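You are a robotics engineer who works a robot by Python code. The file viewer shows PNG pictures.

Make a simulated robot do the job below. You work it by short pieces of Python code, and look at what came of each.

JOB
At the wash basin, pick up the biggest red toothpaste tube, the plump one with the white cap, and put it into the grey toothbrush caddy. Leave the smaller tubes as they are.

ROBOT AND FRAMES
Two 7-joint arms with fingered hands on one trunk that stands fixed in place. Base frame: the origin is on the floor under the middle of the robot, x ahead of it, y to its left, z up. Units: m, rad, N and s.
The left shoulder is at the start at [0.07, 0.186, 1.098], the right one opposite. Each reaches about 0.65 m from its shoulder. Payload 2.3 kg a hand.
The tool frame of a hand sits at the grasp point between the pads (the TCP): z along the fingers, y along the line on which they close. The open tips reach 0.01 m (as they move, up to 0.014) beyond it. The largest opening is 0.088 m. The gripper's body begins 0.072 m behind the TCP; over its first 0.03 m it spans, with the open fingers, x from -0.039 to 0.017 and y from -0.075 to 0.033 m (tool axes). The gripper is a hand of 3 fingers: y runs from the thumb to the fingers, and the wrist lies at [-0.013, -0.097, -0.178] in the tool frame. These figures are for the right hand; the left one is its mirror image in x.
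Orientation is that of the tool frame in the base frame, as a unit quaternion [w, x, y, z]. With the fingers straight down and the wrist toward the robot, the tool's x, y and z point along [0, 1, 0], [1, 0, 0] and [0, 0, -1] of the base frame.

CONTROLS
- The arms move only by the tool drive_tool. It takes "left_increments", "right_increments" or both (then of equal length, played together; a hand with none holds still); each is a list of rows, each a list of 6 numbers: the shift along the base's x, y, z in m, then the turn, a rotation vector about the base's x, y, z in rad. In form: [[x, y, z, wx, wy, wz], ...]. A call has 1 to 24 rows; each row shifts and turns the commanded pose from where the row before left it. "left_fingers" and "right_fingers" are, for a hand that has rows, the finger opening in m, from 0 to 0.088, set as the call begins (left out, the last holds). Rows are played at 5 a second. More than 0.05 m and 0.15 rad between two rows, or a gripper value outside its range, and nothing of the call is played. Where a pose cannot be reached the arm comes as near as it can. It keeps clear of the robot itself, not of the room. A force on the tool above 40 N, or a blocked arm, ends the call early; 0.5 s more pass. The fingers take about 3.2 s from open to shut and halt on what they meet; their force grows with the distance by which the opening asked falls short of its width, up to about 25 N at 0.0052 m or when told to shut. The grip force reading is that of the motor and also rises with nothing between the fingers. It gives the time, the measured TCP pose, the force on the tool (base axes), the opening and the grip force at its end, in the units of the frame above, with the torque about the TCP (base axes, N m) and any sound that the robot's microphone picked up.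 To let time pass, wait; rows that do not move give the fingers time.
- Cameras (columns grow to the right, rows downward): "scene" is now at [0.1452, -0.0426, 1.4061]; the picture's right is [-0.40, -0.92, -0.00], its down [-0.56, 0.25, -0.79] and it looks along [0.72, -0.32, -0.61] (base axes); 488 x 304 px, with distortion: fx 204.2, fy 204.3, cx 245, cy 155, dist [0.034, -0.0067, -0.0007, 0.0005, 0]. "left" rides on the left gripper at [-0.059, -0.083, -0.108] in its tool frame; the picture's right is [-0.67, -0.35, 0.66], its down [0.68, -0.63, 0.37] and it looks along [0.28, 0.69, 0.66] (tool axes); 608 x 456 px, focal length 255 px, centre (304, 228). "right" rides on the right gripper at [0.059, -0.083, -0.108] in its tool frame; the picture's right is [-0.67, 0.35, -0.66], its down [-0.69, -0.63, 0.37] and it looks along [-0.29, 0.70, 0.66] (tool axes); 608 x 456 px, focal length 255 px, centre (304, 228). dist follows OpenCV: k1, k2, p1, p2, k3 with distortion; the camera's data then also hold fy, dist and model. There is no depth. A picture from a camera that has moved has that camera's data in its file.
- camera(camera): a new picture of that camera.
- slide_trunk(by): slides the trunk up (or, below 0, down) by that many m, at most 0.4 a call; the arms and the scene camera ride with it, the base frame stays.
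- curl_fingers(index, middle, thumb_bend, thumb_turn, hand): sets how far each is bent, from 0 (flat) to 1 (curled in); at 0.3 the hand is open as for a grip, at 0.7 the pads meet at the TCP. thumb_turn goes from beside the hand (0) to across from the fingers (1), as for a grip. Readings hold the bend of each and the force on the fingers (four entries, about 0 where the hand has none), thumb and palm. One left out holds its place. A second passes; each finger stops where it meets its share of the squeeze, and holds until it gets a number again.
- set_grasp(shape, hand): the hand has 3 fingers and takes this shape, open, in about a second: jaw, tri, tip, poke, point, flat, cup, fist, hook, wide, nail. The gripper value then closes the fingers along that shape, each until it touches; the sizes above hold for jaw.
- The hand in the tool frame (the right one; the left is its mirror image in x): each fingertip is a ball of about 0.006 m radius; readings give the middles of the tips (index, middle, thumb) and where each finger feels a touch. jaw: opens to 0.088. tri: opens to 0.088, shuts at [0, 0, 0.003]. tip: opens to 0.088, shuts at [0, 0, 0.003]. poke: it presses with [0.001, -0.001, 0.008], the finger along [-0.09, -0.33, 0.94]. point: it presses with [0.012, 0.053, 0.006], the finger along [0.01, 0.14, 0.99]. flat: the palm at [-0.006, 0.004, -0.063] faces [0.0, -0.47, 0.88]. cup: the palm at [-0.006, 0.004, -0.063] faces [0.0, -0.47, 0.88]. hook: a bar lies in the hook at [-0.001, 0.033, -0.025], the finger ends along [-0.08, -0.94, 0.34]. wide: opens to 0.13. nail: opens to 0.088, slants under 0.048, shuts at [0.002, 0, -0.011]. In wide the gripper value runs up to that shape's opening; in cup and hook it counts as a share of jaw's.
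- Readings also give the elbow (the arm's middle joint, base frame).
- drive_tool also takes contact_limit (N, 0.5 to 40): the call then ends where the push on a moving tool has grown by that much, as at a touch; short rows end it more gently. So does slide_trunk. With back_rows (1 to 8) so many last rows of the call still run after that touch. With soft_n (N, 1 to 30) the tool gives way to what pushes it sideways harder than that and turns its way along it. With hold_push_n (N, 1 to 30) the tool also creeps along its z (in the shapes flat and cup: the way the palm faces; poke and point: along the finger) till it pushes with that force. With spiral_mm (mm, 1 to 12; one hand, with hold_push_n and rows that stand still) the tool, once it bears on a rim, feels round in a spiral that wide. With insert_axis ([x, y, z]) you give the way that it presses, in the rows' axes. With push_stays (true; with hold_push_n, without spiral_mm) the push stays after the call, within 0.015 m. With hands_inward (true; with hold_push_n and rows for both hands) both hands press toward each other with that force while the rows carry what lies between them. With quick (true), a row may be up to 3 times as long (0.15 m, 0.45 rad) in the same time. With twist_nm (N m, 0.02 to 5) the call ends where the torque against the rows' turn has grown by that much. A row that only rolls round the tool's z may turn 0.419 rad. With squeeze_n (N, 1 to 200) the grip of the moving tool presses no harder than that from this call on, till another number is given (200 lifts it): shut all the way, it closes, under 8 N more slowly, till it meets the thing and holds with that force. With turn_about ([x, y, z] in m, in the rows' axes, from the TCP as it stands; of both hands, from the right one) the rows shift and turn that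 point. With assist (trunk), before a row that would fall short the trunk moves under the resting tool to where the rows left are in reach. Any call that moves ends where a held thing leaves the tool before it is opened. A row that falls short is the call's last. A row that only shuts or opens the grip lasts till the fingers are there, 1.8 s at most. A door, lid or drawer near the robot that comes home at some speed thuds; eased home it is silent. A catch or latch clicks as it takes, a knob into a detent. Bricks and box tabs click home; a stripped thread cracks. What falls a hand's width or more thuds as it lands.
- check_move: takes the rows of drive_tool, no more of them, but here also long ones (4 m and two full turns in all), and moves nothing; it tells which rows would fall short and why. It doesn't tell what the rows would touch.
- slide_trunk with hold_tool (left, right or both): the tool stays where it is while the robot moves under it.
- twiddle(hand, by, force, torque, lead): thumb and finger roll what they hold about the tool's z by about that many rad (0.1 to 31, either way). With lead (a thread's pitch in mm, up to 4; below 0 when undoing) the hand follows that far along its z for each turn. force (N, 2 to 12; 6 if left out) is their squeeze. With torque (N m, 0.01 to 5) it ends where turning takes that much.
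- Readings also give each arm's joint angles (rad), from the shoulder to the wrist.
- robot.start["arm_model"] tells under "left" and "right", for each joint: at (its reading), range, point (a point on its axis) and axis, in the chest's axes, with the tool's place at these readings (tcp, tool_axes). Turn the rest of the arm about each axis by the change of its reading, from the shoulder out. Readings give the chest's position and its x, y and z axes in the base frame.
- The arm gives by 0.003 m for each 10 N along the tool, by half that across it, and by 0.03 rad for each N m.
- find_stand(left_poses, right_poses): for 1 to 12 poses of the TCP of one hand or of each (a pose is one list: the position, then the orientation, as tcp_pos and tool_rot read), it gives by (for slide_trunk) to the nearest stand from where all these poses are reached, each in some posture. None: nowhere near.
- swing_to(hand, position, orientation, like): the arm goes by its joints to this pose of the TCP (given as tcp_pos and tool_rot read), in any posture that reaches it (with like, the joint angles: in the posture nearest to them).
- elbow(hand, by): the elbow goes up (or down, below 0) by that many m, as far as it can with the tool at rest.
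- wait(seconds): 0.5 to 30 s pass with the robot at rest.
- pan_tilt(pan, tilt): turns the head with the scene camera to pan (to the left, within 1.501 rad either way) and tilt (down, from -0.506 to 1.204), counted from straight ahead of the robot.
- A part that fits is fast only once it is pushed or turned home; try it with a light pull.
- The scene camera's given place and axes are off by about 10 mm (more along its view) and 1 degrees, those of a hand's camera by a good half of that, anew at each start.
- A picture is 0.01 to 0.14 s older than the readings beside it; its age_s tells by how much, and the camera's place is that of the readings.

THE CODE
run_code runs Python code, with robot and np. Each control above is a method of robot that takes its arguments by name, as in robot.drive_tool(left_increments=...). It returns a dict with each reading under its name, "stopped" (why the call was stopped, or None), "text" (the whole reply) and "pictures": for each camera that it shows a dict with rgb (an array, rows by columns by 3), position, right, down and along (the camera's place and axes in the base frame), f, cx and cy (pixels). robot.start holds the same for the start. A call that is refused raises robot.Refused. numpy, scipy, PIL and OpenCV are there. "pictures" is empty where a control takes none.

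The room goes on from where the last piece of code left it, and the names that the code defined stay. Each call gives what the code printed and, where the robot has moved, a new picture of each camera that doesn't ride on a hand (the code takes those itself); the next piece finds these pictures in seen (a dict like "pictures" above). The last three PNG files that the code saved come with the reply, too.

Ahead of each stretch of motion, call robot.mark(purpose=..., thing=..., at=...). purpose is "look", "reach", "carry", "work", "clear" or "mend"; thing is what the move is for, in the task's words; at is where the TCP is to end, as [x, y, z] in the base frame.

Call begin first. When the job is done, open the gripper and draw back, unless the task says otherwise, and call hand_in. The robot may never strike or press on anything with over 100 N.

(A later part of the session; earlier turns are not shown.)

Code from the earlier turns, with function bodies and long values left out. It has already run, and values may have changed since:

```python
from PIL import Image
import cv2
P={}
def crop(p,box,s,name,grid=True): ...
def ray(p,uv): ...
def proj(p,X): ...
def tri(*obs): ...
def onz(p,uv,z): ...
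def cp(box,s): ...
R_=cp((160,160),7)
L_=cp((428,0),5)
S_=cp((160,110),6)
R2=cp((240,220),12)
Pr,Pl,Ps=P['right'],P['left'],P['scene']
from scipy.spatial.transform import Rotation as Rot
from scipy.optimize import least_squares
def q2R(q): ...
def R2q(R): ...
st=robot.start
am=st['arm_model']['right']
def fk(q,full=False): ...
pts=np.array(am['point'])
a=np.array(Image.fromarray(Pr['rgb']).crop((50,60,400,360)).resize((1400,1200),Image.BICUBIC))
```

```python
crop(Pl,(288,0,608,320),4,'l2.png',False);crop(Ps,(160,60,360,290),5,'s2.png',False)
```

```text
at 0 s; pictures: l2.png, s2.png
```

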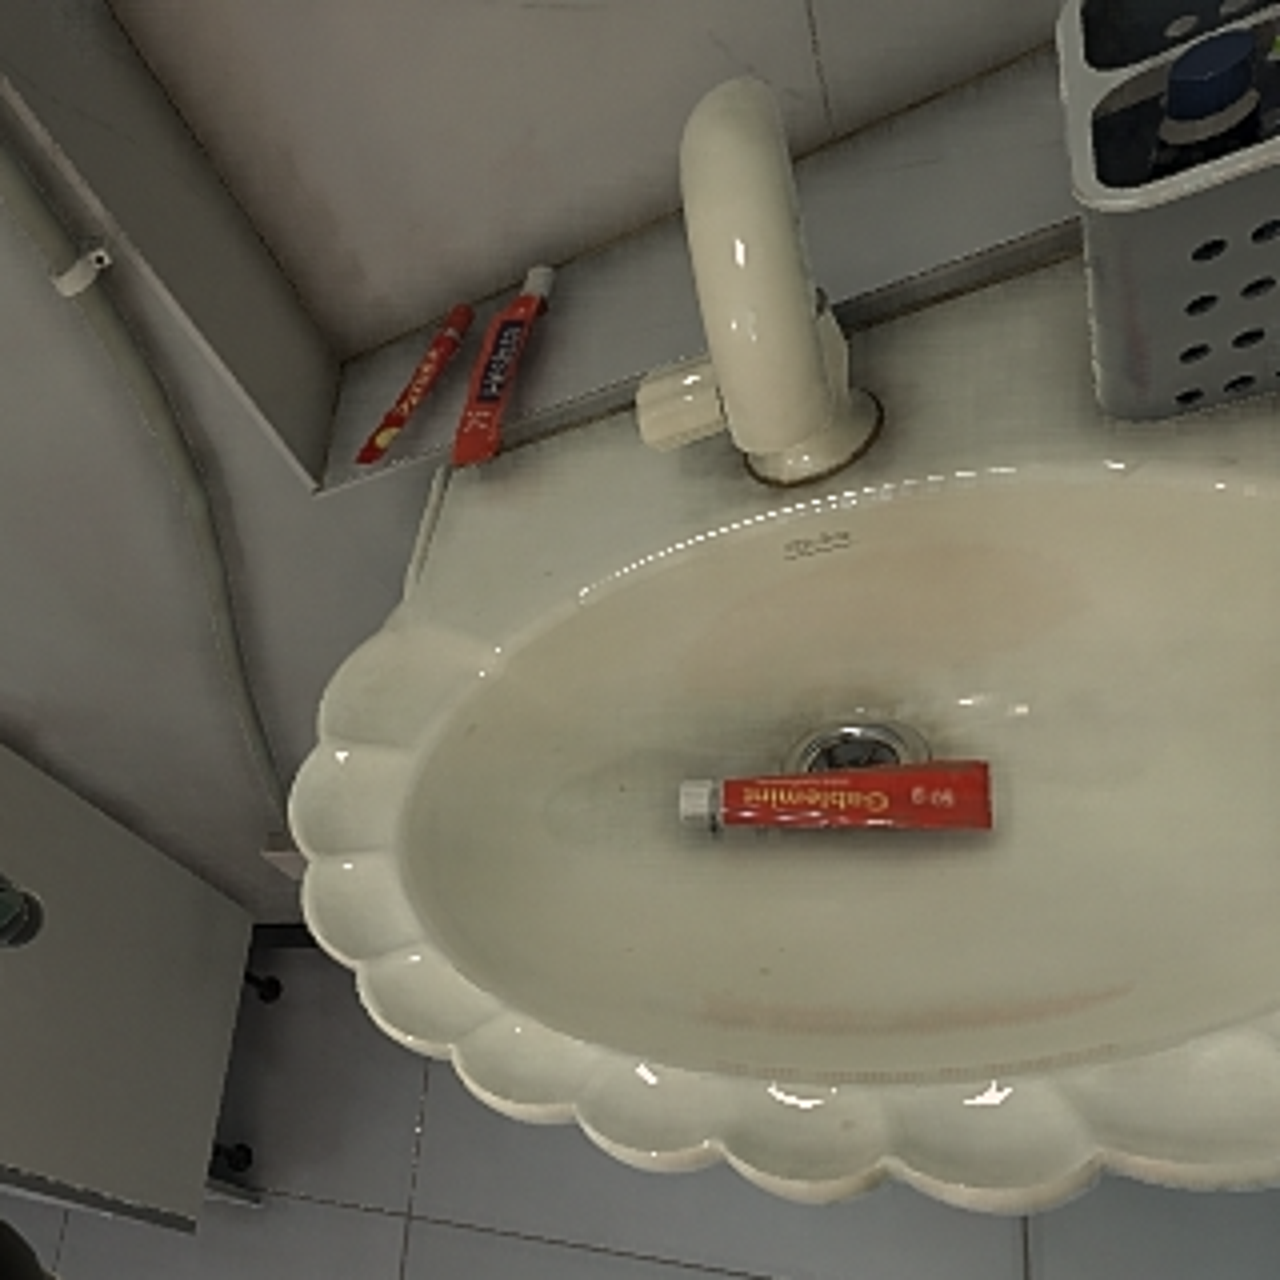

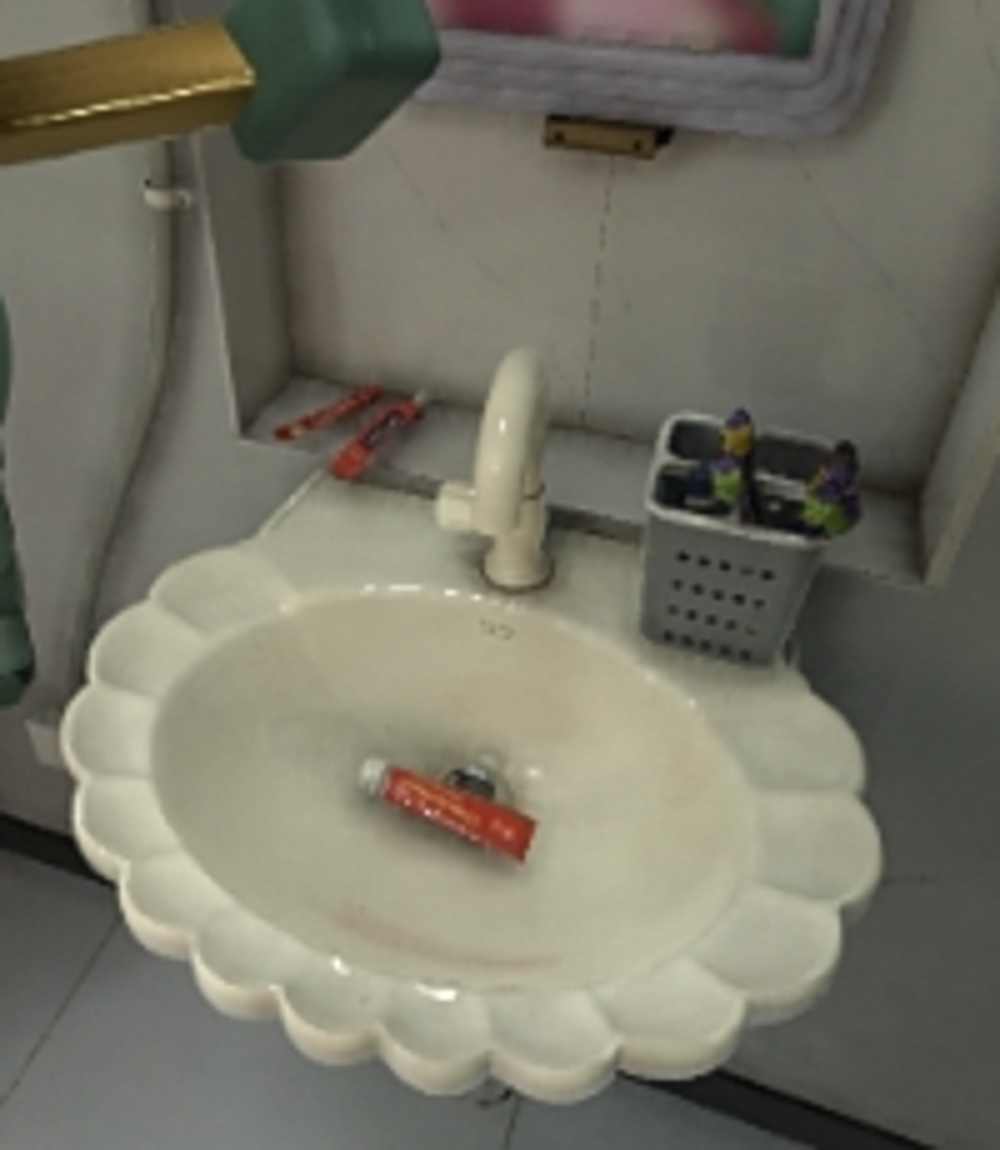

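```python
R3=cp((50,60),4);L2=cp((288,0),4);S2=cp((160,60),5);S4=cp((275,130),14)
V={'r0':('right',Pr),'l0':('left',Pl),'s0':('scene',Ps)}
OBS={
'crimpF':{'r0':R_(140,673),'l0':L_(541,1036),'s0':S_(630,736)},
'crimpB':{'r0':R_(251,673),'l0':L_(537,952),'s0':S_(645,686)},
'capC':{'r0':R_(191,346),'l0':L_(172,1002),'s0':S_(447,630)},
'speck':{'r0':R_(222,261),'l0':L_(78,986)},
'speck2':{'r0':R3(375,634),'l0':L2(765,971)},
'logo':{'r0':R_(540,433),'l0':L_(322,682),'s0':S_(597,456)},
'h11':{'r0':R2(335,388),'l0':L_(811,312),'s0':S4(302,579)},
'h21':{'r0':R2(265,435),'l0':L_(802,380),'s0':S4(287,657)},
'h31':{'r0':R2(202,474),'l0':L_(794,441),'s0':S4(273,729)},
'h41':{'r0':R2(142,512),'l0':L_(786,495),'s0':S4(263,801)},
'h22':{'r0':R2(277,504),'l0':L_(872,358),'s0':S4(343,671)},
'h42':{'r0':R2(153,579),'l0':L_(849,479),'s0':S4(314,814)},
'h15':{'r0':R2(386,676),'s0':S4(538,630)},
'h45':{'r0':R2(186,771),'s0':S4(476,854)},
'nicheF':{'r0':R3(851,314),'l0':L2(316,491),'s0':S2(242,438)},
'nicheB':{'r0':R3(960,350),'l0':L2(341,361),'s0':S2(296,373)},
'screw':{'r0':R3(1287,424),'s0':S2(556,133)},
'n1':{'r0':R3(468,245),'l0':L2(309,862),'s0':S2(90,684)},
'n2':{'r0':R3(340,266),'l0':L2(360,963),'s0':S2(80,778)},
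'n3':{'r0':R3(234,331),'l0':L2(453,1047),'s0':S2(125,866)},
'n4':{'r0':R3(167,424),'l0':L2(577,1105),'s0':S2(197,932)},
'n5':{'r0':R3(133,530),'l0':L2(718,1142),'s0':S2(280,988)},
'n6':{'r0':R3(132,643),'l0':L2(888,1159),'s0':S2(384,1028)},
'n7':{'r0':R3(159,768),'l0':L2(1098,1153),'s0':S2(492,1052)},
'n8':{'r0':R3(235,903),'s0':S2(617,1046)},
'n9':{'r0':R3(362,1022),'s0':S2(745,1000)},
'n10':{'r0':R3(530,1088),'s0':S2(841,906)},
'foot':{'r0':R3(172,290),'l0':L2(236,1158)},
'yb':{'r0':R2(805,295),'s0':S4(467,180)},
'gb':{'r0':R2(598,298),'s0':S4(425,310)},
}
KNOWN=[]
def tips(r,h):
    Rm=q2R(r[h+'_tool_rot']);t=np.array(r[h+'_tcp_pos']);return [t+Rm@np.array(f) for f in r[h+'_fingertips']]
tr,tl=tips(st,'right'),tips(st,'left')
KNOWN+=[('r0',tr[0],(322.4,222.4),1.5),('r0',tr[1],(335.2,236.2),1.5),('r0',tr[2],(258,374),4),
 ('l0',tl[0],(291,228.8),1.5),('l0',tl[1],(279.3,242),1.5),('l0',tl[2],(351,369),4),
 ('s0',tr[0],(365.7,95.5),1.5),('s0',tr[1],(373.3,94.3),1.5),('s0',tr[2],(450.5,123.5),2.5),('s0',tl[2],(160,192),2.5)]
CAMS=['scene','left','right']
def corr(p,c):
    A=np.array([p['right'],p['down'],p['along']]).T
    u,_,vt=np.linalg.svd(A);A=u@vt
    B=A@Rot.from_rotvec(c[3:6]).as_matrix()
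    q=dict(p);q['position']=np.array(p['position'])+A@c[:3];q['right'],q['down'],q['along']=B.T
    return q
def BA(verbose=True):
    global CAL,PT
    names=[n for n in OBS if len(OBS[n])>1]
    X0=np.array([tri(*[(V[v][1],uv) for v,uv in OBS[n].items()])[0] for n in names])
    sig=np.array([[.008,.008,.015,.012,.012,.012],[.004,.004,.007,.007,.007,.007],[.004,.004,.007,.007,.007,.007]])
    def res(x):
        c=x[:18].reshape(3,6);X=x[18:].reshape(-1,3)
        Q={v:corr(p,c[CAMS.index(k)]) for v,(k,p) in V.items()}
        r=[(c/sig).ravel()]
        for n,Xi in zip(names,X):
            for v,uv in OBS[n].items(): r.append((proj(Q[v],Xi)-uv)/(0.8 if n[0] in 'nyg' and n[:3]!='nic' else 0.4))
        for v,Xk,uv,s in KNOWN: r.append((proj(Q[v],Xk)-uv)/s)
        r.append([(X[names.index('foot')][2]-0.008)/0.01])
        return np.concatenate(r)
    s=least_squares(res,np.r_[np.zeros(18),X0.ravel()],loss='soft_l1',f_scale=2,x_scale=0.01)
    CAL=dict(zip(CAMS,s.x[:18].reshape(3,6)));PT=dict(zip(names,s.x[18:].reshape(-1,3)))
    sd=np.sqrt(np.diag(np.linalg.inv(s.jac.T@s.jac)))
    if verbose:
        print(s.cost,CAL)
        for i,n in enumerate(names): print(n,PT[n],sd[18+3*i:21+3*i],{v:(proj(C(v),PT[n])-uv).round(1).tolist() for v,uv in OBS[n].items()})
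        for v,Xk,uv,_ in KNOWN: print(v,(proj(C(v),Xk)-uv).round(1))
def C(v): return corr(V[v][1],CAL[V[v][0]])
BA()
```

```text
20.246594111673033 {'scene': array([-0.0068, -0.0096,  0.0323,  0.0183,  0.0199,  0.0177]), 'left': array([ 0.0001, -0.0075, -0.0074,  0.001 ,  0.0063, -0.0009]), 'right': array([-0.002 , -0.0013,  0.0061,  0.0051, -0.0033, -0.003 ])}
crimpF [ 0.5284 -0.2879  0.7375] [0.0043 0.0026 0.0071] {'r0': [0.0, -0.0], 'l0': [0.0, 0.0], 's0': [-0.1, -0.0]}
crimpB [ 0.5579 -0.3167  0.7306] [0.0046 0.0029 0.0074] {'r0': [-0.2, 0.1], 'l0': [-0.1, -0.1], 's0': [0.2, -0.1]}
capC [ 0.6319 -0.2161  0.7542] [0.0053 0.0024 0.0073] {'r0': [-0.0, 0.1], 'l0': [-0.2, 0.1], 's0': [0.4, -0.2]}
speck [ 0.6725 -0.1988  0.7501] [0.0058 0.0025 0.0078] {'r0': [-0.1, 0.1], 'l0': [-0.1, -0.1]}
speck2 [ 0.535  -0.1686  0.7554] [0.0042 0.0022 0.0072] {'r0': [-0.1, 0.1], 'l0': [-0.0, -0.1]}
logo [ 0.6481 -0.3266  0.8426] [0.0051 0.0028 0.0062] {'r0': [-0.1, -0.1], 'l0': [-0.1, -0.1], 's0': [0.2, 0.3]}
h11 [ 0.5556 -0.4056  0.9603] [0.0039 0.0028 0.0047] {'r0': [-0.2, 0.1], 'l0': [-0.1, -0.1], 's0': [0.0, 0.0]}
h21 [ 0.5575 -0.4078  0.9334] [0.004  0.0029 0.0049] {'r0': [-0.0, -0.0], 'l0': [-0.0, -0.0], 's0': [0.1, 0.1]}
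h31 [ 0.5589 -0.4092  0.9081] [0.0041 0.003  0.0052] {'r0': [-0.1, -0.0], 'l0': [-0.1, -0.1], 's0': [0.1, 0.1]}
h41 [ 0.5608 -0.4112  0.882 ] [0.0042 0.0031 0.0055] {'r0': [0.1, -0.0], 'l0': [0.0, 0.1], 's0': [-0.1, -0.1]}
h22 [ 0.5487 -0.4173  0.933 ] [0.0039 0.003  0.005 ] {'r0': [0.1, -0.1], 'l0': [0.0, 0.1], 's0': [0.1, 0.0]}
h42 [ 0.5524 -0.4211  0.8805] [0.0041 0.0032 0.0056] {'r0': [0.1, -0.1], 'l0': [0.0, 0.1], 's0': [0.1, 0.0]}
h15 [ 0.5181 -0.4417  0.9613] [0.0041 0.0033 0.0054] {'r0': [0.0, -0.1], 's0': [0.1, 0.1]}
h45 [ 0.5247 -0.4476  0.8814] [0.0046 0.0037 0.0068] {'r0': [-0.0, 0.0], 's0': [-0.0, -0.0]}
nicheF [ 0.9211 -0.2121  0.8826] [0.0094 0.0028 0.0071] {'r0': [-0.0, 0.0], 'l0': [0.3, -0.1], 's0': [-0.7, -0.1]}
nicheB [ 0.992  -0.2901  0.8898] [0.0107 0.0035 0.0074] {'r0': [0.1, -0.1], 'l0': [0.1, 0.0], 's0': [-0.1, 0.1]}
screw [ 0.8058 -0.4447  1.1504] [0.0082 0.004  0.0042] {'r0': [0.0, -0.0], 's0': [0.0, 0.1]}
n1 [ 0.7106 -0.041   0.8596] [0.0076 0.003  0.0084] {'r0': [-0.3, 0.3], 'l0': [-0.2, -0.2], 's0': [-0.0, -0.3]}
n2 [ 0.6341 -0.0238  0.8593] [0.0063 0.003  0.0081] {'r0': [-0.2, 0.4], 'l0': [-0.9, 0.4], 's0': [0.8, -0.4]}
n3 [ 0.5572 -0.0347  0.865 ] [0.0047 0.0025 0.0071] {'r0': [0.1, 0.2], 'l0': [-0.1, 0.4], 's0': [0.1, -0.4]}
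n4 [ 0.4964 -0.0609  0.8694] [0.0039 0.0021 0.0067] {'r0': [0.4, -0.4], 'l0': [0.2, 0.2], 's0': [0.0, 0.3]}
n5 [ 0.4515 -0.0919  0.8646] [0.0034 0.0019 0.0066] {'r0': [0.7, -0.6], 'l0': [0.3, 0.5], 's0': [-0.0, 0.3]}
n6 [ 0.4133 -0.1309  0.8635] [0.003  0.0018 0.0063] {'r0': [0.3, 0.0], 'l0': [0.4, 0.3], 's0': [-1.1, -0.2]}
n7 [ 0.3808 -0.177   0.8611] [0.0027 0.0018 0.0061] {'r0': [0.0, 0.3], 'l0': [0.0, 0.2], 's0': [-0.4, -0.5]}
n8 [ 0.3579 -0.2364  0.8566] [0.003  0.0021 0.0073] {'r0': [-0.1, 0.2], 's0': [-0.2, -0.2]}
n9 [ 0.3481 -0.3075  0.8601] [0.003  0.0025 0.0077] {'r0': [-0.1, 0.2], 's0': [-0.2, -0.2]}
n10 [ 0.3615 -0.3803  0.8743] [0.0033 0.0034 0.0081] {'r0': [-0.0, 0.1], 's0': [-0.1, -0.1]}
foot [1.0705 0.4279 0.006 ] [0.0098 0.0086 0.01  ] {'r0': [0.0, -0.2], 'l0': [0.2, 0.0]}
yb [ 0.5577 -0.4315  1.0605] [0.0064 0.0044 0.0063] {'r0': [0.0, -0.0], 's0': [0.0, 0.1]}
gb [ 0.5359 -0.4055  1.0495] [0.0057 0.0038 0.0062] {'r0': [-0.0, 0.1], 's0': [-0.1, -0.1]}
r0 [-0.1 -0.1]
r0 [-0.5 -0.7]
r0 [1.1 2.8]
l0 [ 0.4 -0.4]
l0 [ 0.6 -0.6]
l0 [-1.9 -0.9]
s0 [ 0.6 -0.4]
s0 [-1.2 -0.3]
s0 [0.8 0.3]
s0 [-1.4  0.4]
at 0 s; pictures: none, as the robot has not moved
```

```python
r0,l0,s0=C('r0'),C('l0'),C('s0')
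print('rim FL',tri((r0,R2(415,190)),(l0,L_(662,245)),(s0,S4(215,440))))
print('rim midL',tri((r0,R2(652,182)),(l0,L_(650,110)),(s0,S4(243,312))))
print('rim BL',tri((r0,R2(835,185)),(s0,S4(280,190))))
print('spout',tri((r0,R_(595,245)),(l0,L_(275,545)),(s0,S_(592,325))))
print('spout top',tri((r0,R_(900,150)),(l0,L_(212,190)),(s0,S_(622,150))))
print('tap base',tri((r0,R_(680,420)),(l0,L_(318,545)),(s0,S_(620,385))))
print('brush',tri((r0,R2(640,680)),(s0,S4(722,385))),tri((r0,R2(665,790)),(s0,S4(775,420))),tri((r0,R2(745,695)),(s0,S4(745,345))),tri((r0,R2(890,710)),(s0,S4(760,280))))
for z in (0.995,):
    print(z)
    for n,uv in dict(BL_fl=(665,192),BL_bl=(845,192),BL_br=(897,435),BL_fr=(715,450),BR_fl=(727,478),BR_bl=(910,465),BR_br=(965,720),FL_fl=(430,192),FL_bl=(640,192),FL_br=(695,450),FL_fr=(485,455),FR_fr=(545,765)).items():
        X=onz(r0,R2(*uv),z);print(n,X,np.hypot(X[0]-0.0695,X[1]+0.186).round(3))
print('niche right',onz(s0,S2(928,583),0.885),onz(s0,S2(920,495),0.885))
print('bowl rim',[onz(r0,R3(*uv),0.855) for uv in [(450,325),(300,380),(222,600),(270,810),(400,940),(550,972),(720,880),(780,680),(690,440)]])
```

```text
rim FL (array([ 0.5763, -0.3893,  0.9932]), [[0.9, -0.2], [2.1, 1.4], [-0.5, -0.4]])
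rim midL (array([ 0.6149, -0.4256,  0.9932]), [[-0.1, 0.4], [0.2, 1.1], [-0.2, -0.6]])
rim BL (array([ 0.6419, -0.4551,  1.0014]), [[-0.0, 0.0], [-0.0, -0.0]])
spout (array([ 0.5926, -0.2865,  1.0002]), [[0.0, -0.7], [0.3, -2.0], [-0.0, 1.0]])
spout top (array([ 0.6403, -0.327 ,  1.0684]), [[0.5, -0.7], [0.2, 0.1], [0.2, 0.4]])
tap base (array([ 0.6821, -0.3612,  0.8634]), [[-0.0, 0.1], [-0.5, 0.6], [0.2, -0.2]])
brush (array([ 0.4896, -0.4419,  1.0492]), [[0.2, -0.4], [0.2, 0.2]]) (array([ 0.4912, -0.4629,  1.0318]), [[0.3, -0.6], [0.3, 0.4]]) (array([ 0.5036, -0.4615,  1.0443]), [[-0.0, 0.1], [-0.0, -0.0]]) (array([ 0.5292, -0.4924,  1.0348]), [[-0.0, 0.1], [-0.0, -0.0]])
0.995
BL_fl [ 0.6146 -0.4278  0.995 ] 0.596
BL_bl [ 0.6494 -0.4608  0.995 ] 0.642
BL_br [ 0.6126 -0.4945  0.995 ] 0.625
BL_fr [ 0.5778 -0.4615  0.995 ] 0.578
BR_fl [ 0.575  -0.4662  0.995 ] 0.578
BR_bl [ 0.6094 -0.4998  0.995 ] 0.624
BR_br [ 0.573  -0.5331  0.995 ] 0.612
FL_fl [ 0.5747 -0.3899  0.995 ] 0.545
FL_bl [ 0.6101 -0.4235  0.995 ] 0.59
FL_br [ 0.5745 -0.458   0.995 ] 0.574
FL_fr [ 0.5413 -0.4236  0.995 ] 0.528
FR_fr [ 0.5034 -0.4604  0.995 ] 0.513
niche right [ 0.5231 -0.61    0.885 ] [ 0.6028 -0.685   0.885 ]
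bowl rim [array([ 0.6616, -0.0743,  0.855 ]), array([ 0.5677, -0.0644,  0.855 ]), array([ 0.4542, -0.1333,  0.855 ]), array([ 0.3954, -0.2166,  0.855 ]), array([ 0.3843, -0.2953,  0.855 ]), array([ 0.4122, -0.3575,  0.855 ]), array([ 0.5059, -0.3995,  0.855 ]), array([ 0.6369, -0.3542,  0.855 ]), array([ 0.731 , -0.2065,  0.855 ])]
at 0 s; pictures: none, as the robot has not moved
```

```python
AX7=np.array([0,0.602,0.799]);WR=np.array([-0.013,-0.097,-0.178])
def seg(a,b,ra,rb,n): return [np.r_[np.array(a)*(1-t)+np.array(b)*t,ra*(1-t)+rb*t] for t in np.linspace(0,1,n)]
def hand(w):
    h=w/2+0.006;S=[]
    S+=seg((0,-h,0.002),(0.001,-h*0.65-0.35*0.045,-0.03),0.007,0.009,4)
    S+=seg((0.001,-h*0.55-0.45*0.045,-0.04),(0.003,-0.042,-0.085),0.012,0.016,4)
    S+=seg((0.005,h,0.002),(0.009,h*0.4+0.02,-0.035),0.006,0.008,4)
    S+=seg((-0.009,h,0.003),(-0.012,h*0.4+0.022,-0.035),0.006,0.008,4)
    S+=seg((0.009,h*0.4+0.02,-0.035),(0.009,0.02,-0.07),0.008,0.01,4)
    S+=seg((-0.012,h*0.4+0.02,-0.035),(-0.013,0.02,-0.07),0.008,0.01,4)
    S+=seg((0.004,0.018,-0.075),(0.002,-0.05,-0.108),0.012,0.016,5)
    S+=seg((-0.026,0.018,-0.075),(-0.024,-0.05,-0.108),0.012,0.016,5)
    c=WR+AX7*0.068;e2=np.cross(AX7,[1,0,0])
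    for a in np.linspace(0,2*np.pi,12,endpoint=False): S.append(np.r_[c+0.028*(np.cos(a)*np.array([1,0,0])+np.sin(a)*e2),0.009])
    S+=seg(WR,WR+AX7*0.05,0.032,0.03,3)
    cam=np.array([0.059,-0.083,-0.108])-0.010*np.array([-0.29,0.70,0.66])
    S+=seg(c+[0.03,-0.005,0],cam,0.007,0.007,4)
    S.append(np.r_[cam,0.017])
    return np.array(S)
def draw(p,sets,s=3,name='o.png',box=None):
    a=np.array(Image.fromarray(p['rgb']).resize((p['rgb'].shape[1]*s,p['rgb'].shape[0]*s),Image.BICUBIC))
    for S,col in sets:
        for x in S:
            d=x[:3]-p['position']
            if d@p['along']<0.03+x[3]: continue
            d=d/np.linalg.norm(d);e1=np.cross(d,[0.1,0.2,1]);e1/=np.linalg.norm(e1);e2=np.cross(d,e1)
            if d@p['along']<0.4: continue
            pp=np.array([(proj(p,x[:3]+x[3]*(np.cos(t)*e1+np.sin(t)*e2))+0.5)*s for t in np.linspace(0,6.283,24)])
            cv2.polylines(a,[pp.astype(np.int32)],True,col,1)
    if box: a=a[box[1]*s:box[3]*s,box[0]*s:box[2]*s]
    Image.fromarray(a).save(name)
def place(S,t,Rm,mirror=False):
    S=S.copy()
    if mirror:S[:,0]*=-1
    S[:,:3]=S[:,:3]@Rm.T+t;return S
HL=place(hand(0.088),np.array(st['left_tcp_pos']),q2R(st['left_tool_rot']),True)
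HR=place(hand(0.088),np.array(st['right_tcp_pos']),q2R(st['right_tool_rot']))
wl=np.array(st['left_tcp_pos'])+q2R(st['left_tool_rot'])@(WR*[-1,1,1])
draw(s0,[(HL,(255,255,0)),(HR,(0,255,255)),(np.array(seg(wl,st['left_elbow'],0.035,0.035,6)),(255,0,0))],3,'o.png')
draw(r0,[(HR,(0,255,255))],2,'o2.png')
crop(Ps,(280,0,340,75),12,'m.png')
```

```text
at 0 s; pictures: o.png, o2.png, m.png
```

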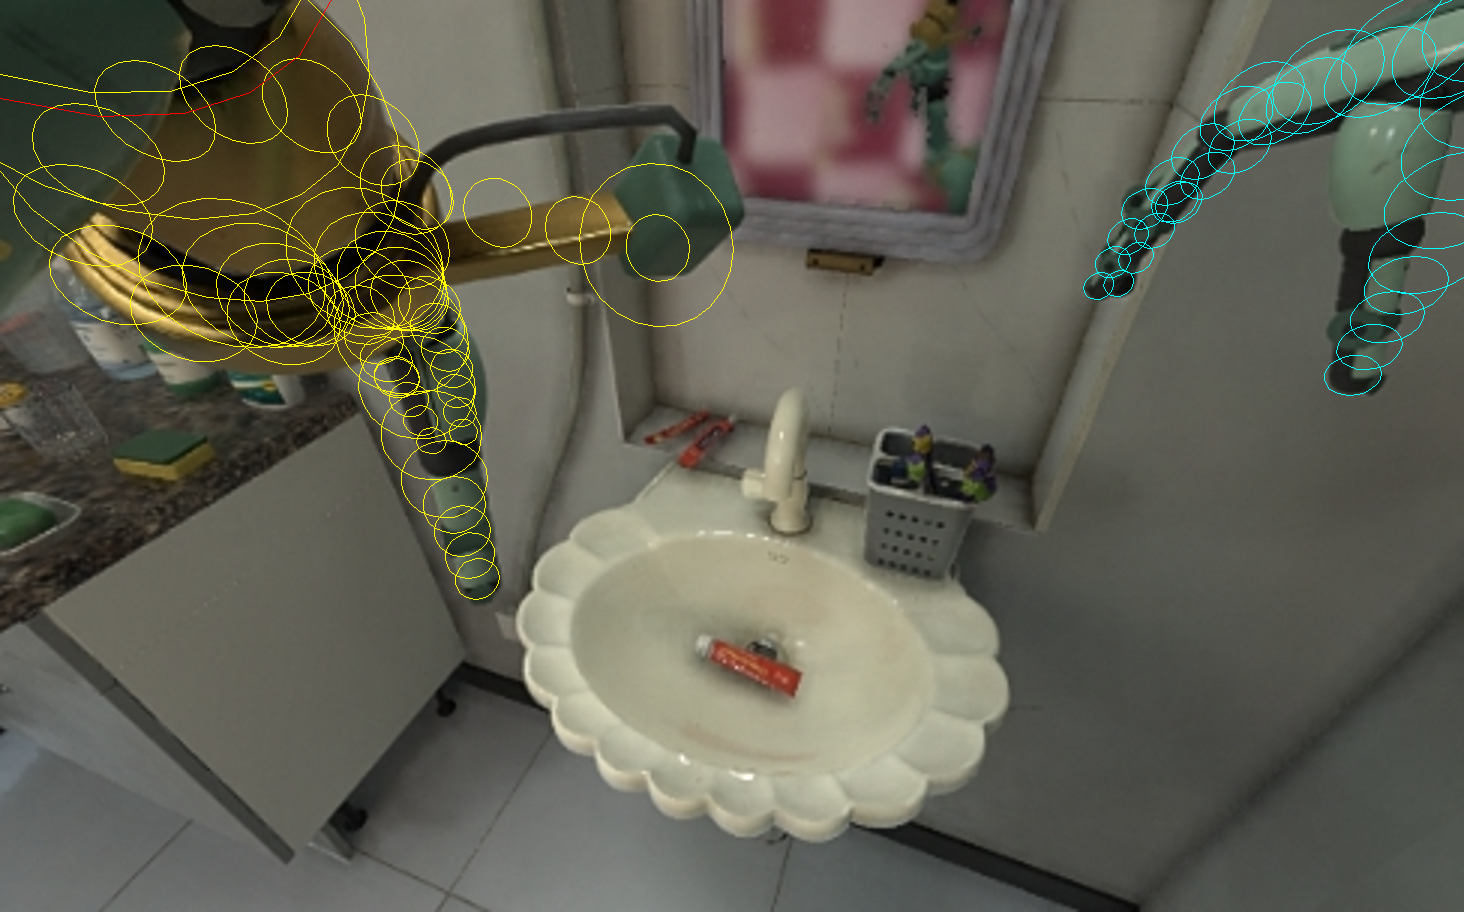

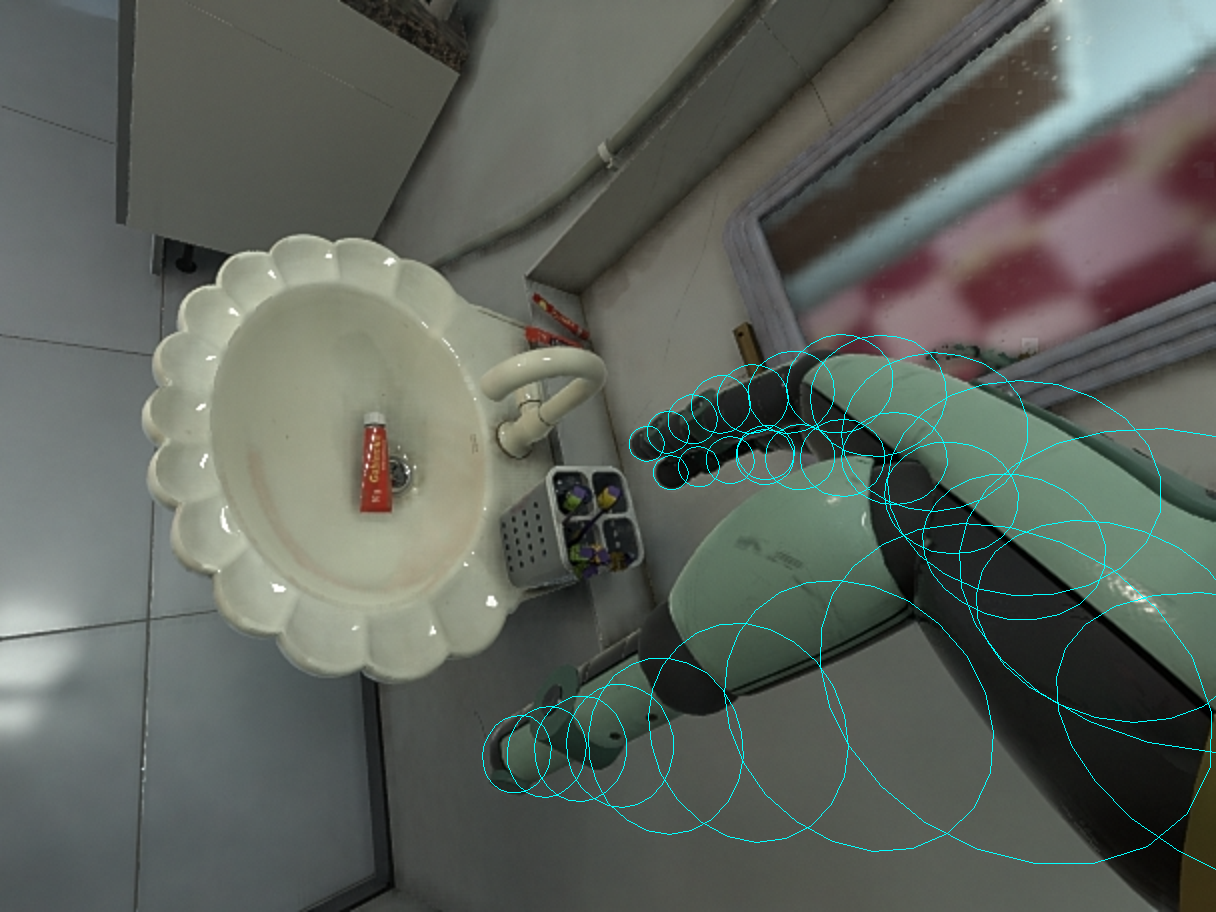

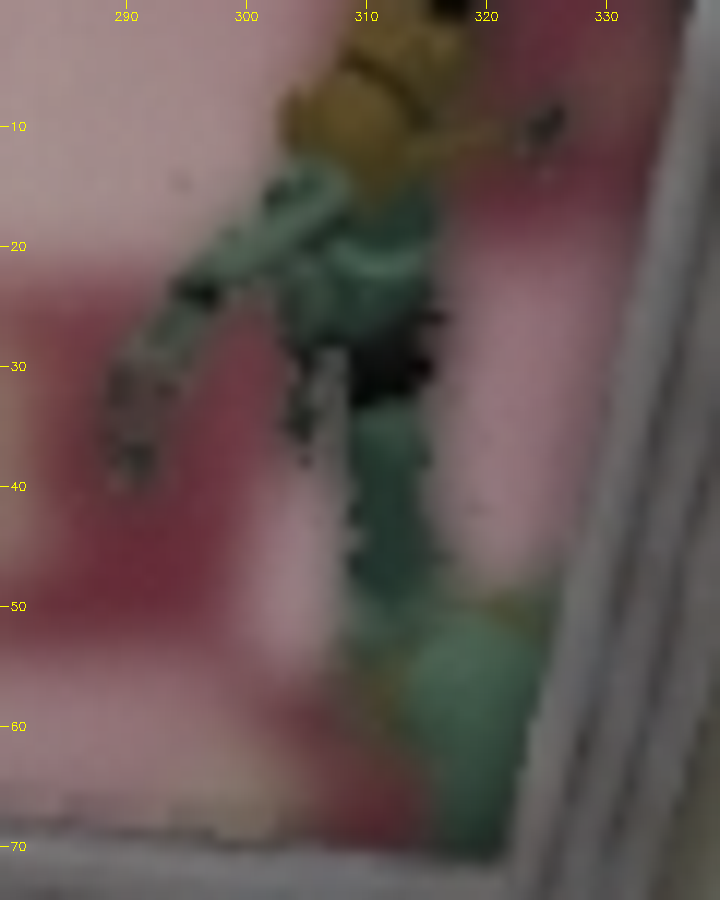

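```python
def hand(w):
    h=w/2+0.006;S=[]
    tip=np.array([0,-h,0.002]);base=np.array([0.006,-0.02,-0.075]);mid=tip*0.55+base*0.45+[0,-0.003,0]
    S+=seg(tip,mid,0.0075,0.0095,5)
    S+=seg(mid*0.75+base*0.25,base,0.013,0.014,3)
    S+=seg((0.005,h,0.002),(0.009,h*0.4+0.02,-0.035),0.006,0.008,4)
    S+=seg((-0.009,h,0.003),(-0.012,h*0.4+0.022,-0.035),0.006,0.008,4)
    S+=seg((0.009,h*0.4+0.02,-0.035),(0.009,0.022,-0.068),0.008,0.01,4)
    S+=seg((-0.012,h*0.4+0.02,-0.035),(-0.013,0.022,-0.068),0.008,0.01,4)
    S+=seg((0.004,0.018,-0.075),(0.002,-0.05,-0.108),0.012,0.016,5)
    S+=seg((-0.026,0.018,-0.075),(-0.024,-0.05,-0.108),0.012,0.016,5)
    c=WR+AX7*0.072;e2=np.cross(AX7,[1,0,0])
    for a in np.linspace(0,2*np.pi,12,endpoint=False): S.append(np.r_[c+0.026*(np.cos(a)*np.array([1,0,0])+np.sin(a)*e2),0.011])
    S+=seg(WR,WR+AX7*0.05,0.036,0.03,3)
    cam=np.array([0.059,-0.083,-0.108])-0.012*np.array([-0.29,0.70,0.66])
    S+=seg(c+[0.03,0,0],cam,0.007,0.007,4)
    S.append(np.r_[cam,0.019])
    return np.array(S)
U=np.array([1,1,0])/2**.5;N=np.array([1,-1,0])/2**.5;Z=np.array([0,0,1.])
def W(u,n,z): return U*u+N*n+Z*z
def toW(X): X=np.array(X);return np.array([X@U,X@N,X@Z]).T
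root=W(0.053,0.705,0.93)
heads=[PT['yb'],PT['gb'],np.array([0.4896,-0.4419,1.0492]),np.array([0.4912,-0.4629,1.04]),np.array([0.5036,-0.4615,1.05]),np.array([0.5292,-0.4924,1.045])]
print(toW(heads))
def mkbr():
    B=[]
    for h in heads:
        d=(root-h)/np.linalg.norm(root-h);B+=seg(h,h+d*0.06,0.008,0.005,7)
    return np.array(B)
BR=mkbr()
TAP=np.array([np.r_[W(0.218+0.008*t/np.pi,0.68-0.058*np.cos(t),1.012+0.058*np.sin(t)),0.016] for t in np.linspace(-0.25,np.pi,14)]+seg(W(0.227,0.738,1.01),W(0.227,0.738,0.87),0.016,0.024,9))
def clr(A,B):
    D=np.linalg.norm(A[:,None,:3]-B[None,:,:3],axis=2)-A[:,None,3]-B[None,:,3];i=np.unravel_index(D.argmin(),D.shape);return D.min(),i
SH=np.array([0.0695,-0.186])
def placeR(beta,az,ln=0,lu=0):
    # tube axis (to cap) down, hand azimuth az from the wall normal (+ = to the left)
    f=N*np.cos(az)+U*np.sin(az);y=np.cross(Z,f)
    z=f*np.cos(beta)-Z*np.sin(beta);x=np.cross(y,z)
    return Rot.from_rotvec(-U*ln+N*lu).as_matrix()@np.array([x,y,z]).T
for cell,(cu,cn) in dict(BL=(0.107,0.757),BRc=(0.053,0.757)).items():
  for b in (15,25,35,45):
    for az in (-35,-25,-15,-5,5,15):
        Rm=placeR(np.radians(b),np.radians(az))
        for z in np.arange(1.16,1.0,-0.002):
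            H=place(hand(0.05),W(cu,cn,z),Rm);c,i=clr(H,BR)
            if c<0.008:break
        w=W(cu,cn,z)+Rm@WR
        print(cell,b,az,'z',round(z,3),i,'reach',np.linalg.norm(w[:2]-SH).round(3),'tap',round(clr(H,TAP)[0],3))
```

```text
[[0.0892 0.6995 1.0605]
 [0.0922 0.6657 1.0495]
 [0.0337 0.6587 1.0492]
 [0.02   0.6747 1.04  ]
 [0.0298 0.6824 1.05  ]
 [0.026  0.7224 1.045 ]]
BL 15 -35 z 1.072 (np.int64(5), np.int64(0)) reach 0.435 tap 0.035
BL 15 -25 z 1.078 (np.int64(5), np.int64(0)) reach 0.42 tap 0.044
BL 15 -15 z 1.078 (np.int64(5), np.int64(0)) reach 0.413 tap 0.053
BL 15 -5 z 1.078 (np.int64(6), np.int64(0)) reach 0.414 tap 0.06
BL 15 5 z 1.076 (np.int64(6), np.int64(0)) reach 0.424 tap 0.065
BL 15 15 z 1.07 (np.int64(6), np.int64(0)) reach 0.442 tap 0.069
BL 25 -35 z 1.064 (np.int64(4), np.int64(0)) reach 0.441 tap 0.039
BL 25 -25 z 1.07 (np.int64(5), np.int64(0)) reach 0.428 tap 0.047
BL 25 -15 z 1.07 (np.int64(5), np.int64(0)) reach 0.423 tap 0.055
BL 25 -5 z 1.068 (np.int64(5), np.int64(0)) reach 0.426 tap 0.059
BL 25 5 z 1.066 (np.int64(6), np.int64(0)) reach 0.437 tap 0.064
BL 25 15 z 1.058 (np.int64(6), np.int64(0)) reach 0.454 tap 0.068
BL 35 -35 z 1.058 (np.int64(4), np.int64(0)) reach 0.449 tap 0.044
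BL 35 -25 z 1.062 (np.int64(5), np.int64(0)) reach 0.44 tap 0.05
BL 35 -15 z 1.062 (np.int64(5), np.int64(0)) reach 0.438 tap 0.056
BL 35 -5 z 1.06 (np.int64(5), np.int64(0)) reach 0.443 tap 0.06
BL 35 5 z 1.056 (np.int64(6), np.int64(0)) reach 0.454 tap 0.064
BL 35 15 z 1.048 (np.int64(6), np.int64(0)) reach 0.472 tap 0.068
BL 45 -35 z 1.052 (np.int64(5), np.int64(0)) reach 0.46 tap 0.05
BL 45 -25 z 1.054 (np.int64(5), np.int64(0)) reach 0.455 tap 0.054
BL 45 -15 z 1.054 (np.int64(5), np.int64(0)) reach 0.456 tap 0.057
BL 45 -5 z 1.05 (np.int64(5), np.int64(0)) reach 0.463 tap 0.06
BL 45 5 z 1.044 (np.int64(6), np.int64(0)) reach 0.476 tap 0.064
BL 45 15 z 1.036 (np.int64(6), np.int64(0)) reach 0.493 tap 0.066
BRc 15 -35 z 1.07 (np.int64(7), np.int64(0)) reach 0.412 tap 0.087
BRc 15 -25 z 1.072 (np.int64(19), np.int64(0)) reach 0.401 tap 0.096
BRc 15 -15 z 1.076 (np.int64(18), np.int64(0)) reach 0.398 tap 0.106
BRc 15 -5 z 1.078 (np.int64(18), np.int64(0)) reach 0.404 tap 0.113
BRc 15 5 z 1.076 (np.int64(17), np.int64(0)) reach 0.418 tap 0.118
BRc 15 15 z 1.072 (np.int64(11), np.int64(0)) reach 0.439 tap 0.122
BRc 25 -35 z 1.062 (np.int64(1), np.int64(35)) reach 0.419 tap 0.09
BRc 25 -25 z 1.062 (np.int64(19), np.int64(0)) reach 0.41 tap 0.098
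BRc 25 -15 z 1.066 (np.int64(18), np.int64(0)) reach 0.409 tap 0.107
BRc 25 -5 z 1.068 (np.int64(18), np.int64(0)) reach 0.416 tap 0.112
BRc 25 5 z 1.068 (np.int64(17), np.int64(0)) reach 0.43 tap 0.118
BRc 25 15 z 1.066 (np.int64(11), np.int64(0)) reach 0.451 tap 0.122
BRc 35 -35 z 1.06 (np.int64(1), np.int64(35)) reach 0.429 tap 0.096
BRc 35 -25 z 1.058 (np.int64(2), np.int64(35)) reach 0.423 tap 0.101
BRc 35 -15 z 1.056 (np.int64(2), np.int64(35)) reach 0.425 tap 0.108
BRc 35 -5 z 1.058 (np.int64(17), np.int64(0)) reach 0.433 tap 0.112
BRc 35 5 z 1.058 (np.int64(17), np.int64(0)) reach 0.448 tap 0.118
BRc 35 15 z 1.058 (np.int64(11), np.int64(0)) reach 0.468 tap 0.121
BRc 45 -35 z 1.06 (np.int64(0), np.int64(35)) reach 0.443 tap 0.102
BRc 45 -25 z 1.056 (np.int64(1), np.int64(35)) reach 0.44 tap 0.106
BRc 45 -15 z 1.054 (np.int64(2), np.int64(35)) reach 0.444 tap 0.11
BRc 45 -5 z 1.05 (np.int64(3), np.int64(35)) reach 0.454 tap 0.113
BRc 45 5 z 1.048 (np.int64(17), np.int64(0)) reach 0.469 tap 0.118
BRc 45 15 z 1.048 (np.int64(11), np.int64(0)) reach 0.489 tap 0.12
at 0 s; pictures: none, as the robot has not moved
```

```python
import itertools
out=[]
H0=hand(0.046)
for b,az,ln,lu in itertools.product((10,18,25,32),(-40,-35,-30,-25,-20,-10),(-10,0,10),(0,8,15,22)):
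    Rm=placeR(np.radians(b),np.radians(az),np.radians(ln),-np.radians(lu))
    a=Rm@np.array([np.cos(np.radians(b)),0,np.sin(np.radians(b))])
    c0=W(0.110,0.755,0.995);best=None
    for s in np.arange(0.11,0.018,-0.004):
        t=c0-a*s;H=place(H0,t,Rm);c,i=clr(H,BR);rr=np.linalg.norm((t+Rm@WR)[:2]-SH)
        if c<0.008 or rr>0.436 or clr(H,TAP)[0]<0.012:break
        best=(round(s,3),b,az,ln,lu,round(c,3),round(rr,3),round(clr(H,TAP)[0],3),toW(a).round(2).tolist())
    if best: out.append(best)
out.sort()
for o in out[:70]:print(*o)
```

```text
0.022 10 -30 0 8 0.013 0.428 0.029 [-0.14, -0.0, -0.99]
0.022 10 -25 0 15 0.013 0.424 0.03 [-0.26, -0.0, -0.97]
0.022 32 -30 10 15 0.014 0.435 0.026 [-0.26, 0.17, -0.95]
0.022 32 -25 10 15 0.011 0.43 0.029 [-0.26, 0.17, -0.95]
0.054 32 -10 10 22 0.008 0.429 0.021 [-0.37, 0.17, -0.91]
0.058 25 -10 10 22 0.008 0.419 0.019 [-0.37, 0.17, -0.91]
0.062 10 -20 0 15 0.008 0.423 0.021 [-0.26, 0.0, -0.97]
0.062 10 -10 0 22 0.009 0.423 0.02 [-0.37, -0.0, -0.93]
0.062 18 -10 10 22 0.008 0.411 0.019 [-0.37, 0.17, -0.91]
0.062 25 -25 10 15 0.008 0.422 0.019 [-0.26, 0.17, -0.95]
0.066 18 -25 10 15 0.008 0.417 0.017 [-0.26, 0.17, -0.95]
0.066 32 -20 10 15 0.009 0.424 0.021 [-0.26, 0.17, -0.95]
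0.07 10 -10 10 22 0.009 0.405 0.018 [-0.37, 0.17, -0.91]
0.07 18 -25 0 8 0.01 0.43 0.026 [-0.14, -0.0, -0.99]
0.07 18 -10 0 15 0.01 0.427 0.032 [-0.26, -0.0, -0.97]
0.07 25 -20 0 8 0.01 0.432 0.033 [-0.14, 0.0, -0.99]
0.07 25 -20 10 15 0.009 0.417 0.021 [-0.26, 0.17, -0.95]
0.07 32 -25 0 0 0.009 0.435 0.046 [-0.0, 0.0, -1.0]
0.07 32 -10 10 15 0.009 0.42 0.031 [-0.26, 0.17, -0.95]
0.074 10 -25 0 8 0.009 0.424 0.026 [-0.14, 0.0, -0.99]
0.074 10 -20 10 15 0.008 0.406 0.019 [-0.26, 0.17, -0.95]
0.074 18 -35 0 0 0.009 0.436 0.033 [0.0, -0.0, -1.0]
0.074 18 -20 0 8 0.009 0.425 0.032 [-0.14, -0.0, -0.99]
0.074 18 -20 10 15 0.01 0.411 0.021 [-0.26, 0.17, -0.95]
0.074 25 -30 0 0 0.01 0.433 0.04 [0.0, -0.0, -1.0]
0.074 25 -10 0 8 0.01 0.43 0.042 [-0.14, 0.0, -0.99]
0.074 25 -10 10 15 0.009 0.411 0.03 [-0.26, 0.17, -0.95]
0.074 32 -20 0 0 0.011 0.433 0.051 [0.0, -0.0, -1.0]
0.074 32 -10 0 0 0.01 0.433 0.056 [0.0, 0.0, -1.0]
0.078 10 -35 0 0 0.009 0.433 0.03 [0.0, -0.0, -1.0]
0.078 10 -20 0 8 0.008 0.418 0.031 [-0.14, 0.0, -0.99]
0.078 10 -10 -10 0 0.009 0.43 0.056 [0.0, -0.17, -0.98]
0.078 10 -10 0 15 0.011 0.419 0.031 [-0.26, 0.0, -0.97]
0.078 18 -30 0 0 0.009 0.428 0.038 [-0.0, 0.0, -1.0]
0.078 18 -10 0 8 0.009 0.421 0.042 [-0.14, 0.0, -0.99]
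0.078 18 -10 10 15 0.008 0.404 0.029 [-0.26, 0.17, -0.95]
0.078 25 -35 10 8 0.009 0.428 0.019 [-0.14, 0.17, -0.98]
0.078 25 -30 10 8 0.008 0.42 0.022 [-0.14, 0.17, -0.98]
0.078 25 -25 0 0 0.011 0.428 0.045 [0.0, -0.0, -1.0]
0.078 25 -20 0 0 0.01 0.424 0.048 [-0.0, 0.0, -1.0]
0.078 25 -10 0 0 0.009 0.423 0.056 [-0.0, 0.0, -1.0]
0.078 32 -35 10 8 0.01 0.431 0.022 [-0.14, 0.17, -0.98]
0.078 32 -30 10 8 0.009 0.424 0.025 [-0.14, 0.17, -0.98]
0.078 32 -25 10 8 0.009 0.418 0.029 [-0.14, 0.17, -0.98]
0.078 32 -20 10 8 0.009 0.415 0.032 [-0.14, 0.17, -0.98]
0.078 32 -10 10 8 0.008 0.412 0.041 [-0.14, 0.17, -0.98]
0.082 10 -35 10 8 0.009 0.424 0.016 [-0.14, 0.17, -0.98]
0.082 10 -30 0 0 0.008 0.423 0.035 [0.0, 0.0, -1.0]
0.082 18 -35 10 8 0.01 0.425 0.016 [-0.14, 0.17, -0.98]
0.082 18 -30 10 8 0.009 0.416 0.02 [-0.14, 0.17, -0.98]
0.082 18 -25 0 0 0.01 0.421 0.042 [0.0, -0.0, -1.0]
0.082 18 -20 0 0 0.009 0.417 0.046 [0.0, -0.0, -1.0]
0.082 25 -25 10 8 0.01 0.413 0.027 [-0.14, 0.17, -0.98]
0.082 25 -20 10 8 0.009 0.408 0.031 [-0.14, 0.17, -0.98]
0.082 25 -10 10 8 0.008 0.404 0.041 [-0.14, 0.17, -0.98]
0.086 10 -30 10 8 0.01 0.414 0.019 [-0.14, 0.17, -0.98]
0.086 10 -25 0 0 0.009 0.416 0.04 [-0.0, 0.0, -1.0]
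0.086 10 -25 10 8 0.008 0.406 0.024 [-0.14, 0.17, -0.98]
0.086 10 -10 0 8 0.011 0.414 0.042 [-0.14, -0.0, -0.99]
0.086 10 -10 10 15 0.01 0.399 0.028 [-0.26, 0.17, -0.95]
0.086 18 -25 10 8 0.011 0.408 0.025 [-0.14, 0.17, -0.98]
0.086 18 -20 10 8 0.01 0.403 0.03 [-0.14, 0.17, -0.98]
0.086 18 -10 0 0 0.011 0.414 0.056 [0.0, 0.0, -1.0]
0.086 32 -40 10 0 0.009 0.427 0.04 [-0.0, 0.17, -0.98]
0.086 32 -35 10 0 0.009 0.419 0.042 [0.0, 0.17, -0.98]
0.086 32 -30 10 0 0.009 0.412 0.044 [-0.0, 0.17, -0.98]
0.086 32 -25 10 0 0.009 0.407 0.046 [-0.0, 0.17, -0.98]
0.086 32 -20 10 0 0.01 0.404 0.05 [0.0, 0.17, -0.98]
0.086 32 -10 10 0 0.011 0.404 0.055 [0.0, 0.17, -0.98]
0.09 10 -20 0 0 0.01 0.411 0.045 [0.0, -0.0, -1.0]
at 0 s; pictures: none, as the robot has not moved
```

```python
def pickR(beta,slope=6,roll=0,yaw=0):
    a=U*np.cos(np.radians(slope))+Z*np.sin(np.radians(slope));a=Rot.from_rotvec(Z*np.radians(yaw)).apply(a)
    y=np.cross(a,Z);y/=np.linalg.norm(y);dn=np.cross(a,y)
    r=np.radians(roll);y,dn=y*np.cos(r)+dn*np.sin(r),dn*np.cos(r)-y*np.sin(r)
    b=np.radians(beta);z=dn*np.cos(b)+a*np.sin(b)
    return np.array([np.cross(y,z),y,z]).T
Rg=pickR(15,6,4);tg=W(0.22,0.599,0.74)
Rp=placeR(np.radians(15),np.radians(-30),np.radians(4),-np.radians(10));ap=Rp@[np.cos(.262),0,np.sin(.262)]
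c0=W(0.110,0.755,0.995);tp1=c0-ap*0.105;tp2=c0-ap*0.025
print(toW(tg+Rg@WR),toW(tp1+Rp@WR),toW(tp2+Rp@WR))
ps=lambda t,R:[float(v) for v in t]+R2q(R)
for L in ([ps(tg,Rg)],[ps(tp1,Rp),ps(tp2,Rp)],[ps(tg,Rg),ps(tp1,Rp),ps(tp2,Rp)]): print(robot.find_stand(right_poses=L)['text'])
def rows(poses):
    return [np.r_[b[0]-a[0],Rot.from_matrix(b[1]@a[1].T).as_rotvec()].tolist() for a,b in zip(poses[:-1],poses[1:])]
def slerp(Ra,Rb,s): return Rot.from_rotvec(Rot.from_matrix(Rb@Ra.T).as_rotvec()*s).as_matrix()@Ra
t0=np.array(st['right_tcp_pos']);R0=q2R(st['right_tool_rot'])
path=[(t0,R0),(W(0.16,0.57,0.88),Rg),(tg,Rg),(W(0.18,0.56,0.88),Rg),(W(0.14,0.56,1.05),slerp(Rg,Rp,0.6)),(W(0.16,0.65,1.15),Rp),(tp1,Rp),(tp2,Rp)]
print(robot.check_move(right_increments=rows(path))['text'])
lo,hi=np.array(am['range']).T
def ik(t,Rm,q0,cz=1.0989):
    Cx=np.array(st['chest axes']).T;c=np.array([0.0033,-0.0026,cz])
    def f(q):
        p,Rt=fk(q);return np.r_[(c+Cx@p-t)*100,Rot.from_matrix(Cx@Rt@Rm.T).as_rotvec()*20,(q-q0)*0.1]
    s=least_squares(f,np.clip(q0,lo+1e-3,hi-1e-3),bounds=(lo,hi));return s.x,np.linalg.norm(s.fun[:6])
q=np.array(st['right_joint angles'])
for k,(a,b) in enumerate(zip(path[:-1],path[1:])):
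    for s in np.linspace(0,1,11)[1:]:
        q,e=ik(a[0]*(1-s)+b[0]*s,slerp(a[1],b[1],s),q,1.06 if k<3 else 1.13)
    print(k,q.round(2),round(e,3),fk(q,True)[2][3])
```

```text
[0.1434 0.514  0.9078] [0.1375 0.5496 1.1422] [0.1236 0.5552 1.0636]
by: -0.2
by: None
by: None
right hand would fall short: row 4 (row 4: the arm would meet the robot's body; short by 0.113 m and 0.82 rad; another posture of the arm reaches the last pose; with assist the robot looks for a place from which the rows are in reach)
right fingertips at the last pose, as now bent (base frame): [[0.659, -0.44, 1.009], [0.662, -0.442, 1.023], [0.564, -0.464, 1.026]]
0 [ 2.14 -0.15 -0.63  1.55  1.64 -0.44 -0.61] 0.0 [ 0.2682 -0.1626  0.1081]
1 [ 1.43 -0.06 -0.82  0.68  1.38 -0.37  0.11] 0.002 [ 0.2911 -0.1869 -0.0473]
2 [ 2.11 -0.24 -0.66  1.54  1.64 -0.46 -0.5 ] 0.0 [ 0.2688 -0.1417  0.1007]
3 [ 2.45 -0.4  -0.35  1.68 -1.14 -0.31  1.11] 0.001 [ 0.2191 -0.1011  0.151 ]
4 [ 2.25 -0.36 -0.62  1.32 -1.62 -0.27  0.82] 0.0 [ 0.2484 -0.115   0.1228]
5 [ 1.89  0.08 -0.54  0.69 -1.5  -0.28  0.47] 0.001 [ 0.2877 -0.2142  0.0541]
6 [ 1.65  0.09 -0.69  0.63 -1.77 -0.29  0.97] 0.0 [ 0.2934 -0.219   0.0021]
at 0 s; pictures: scene
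```

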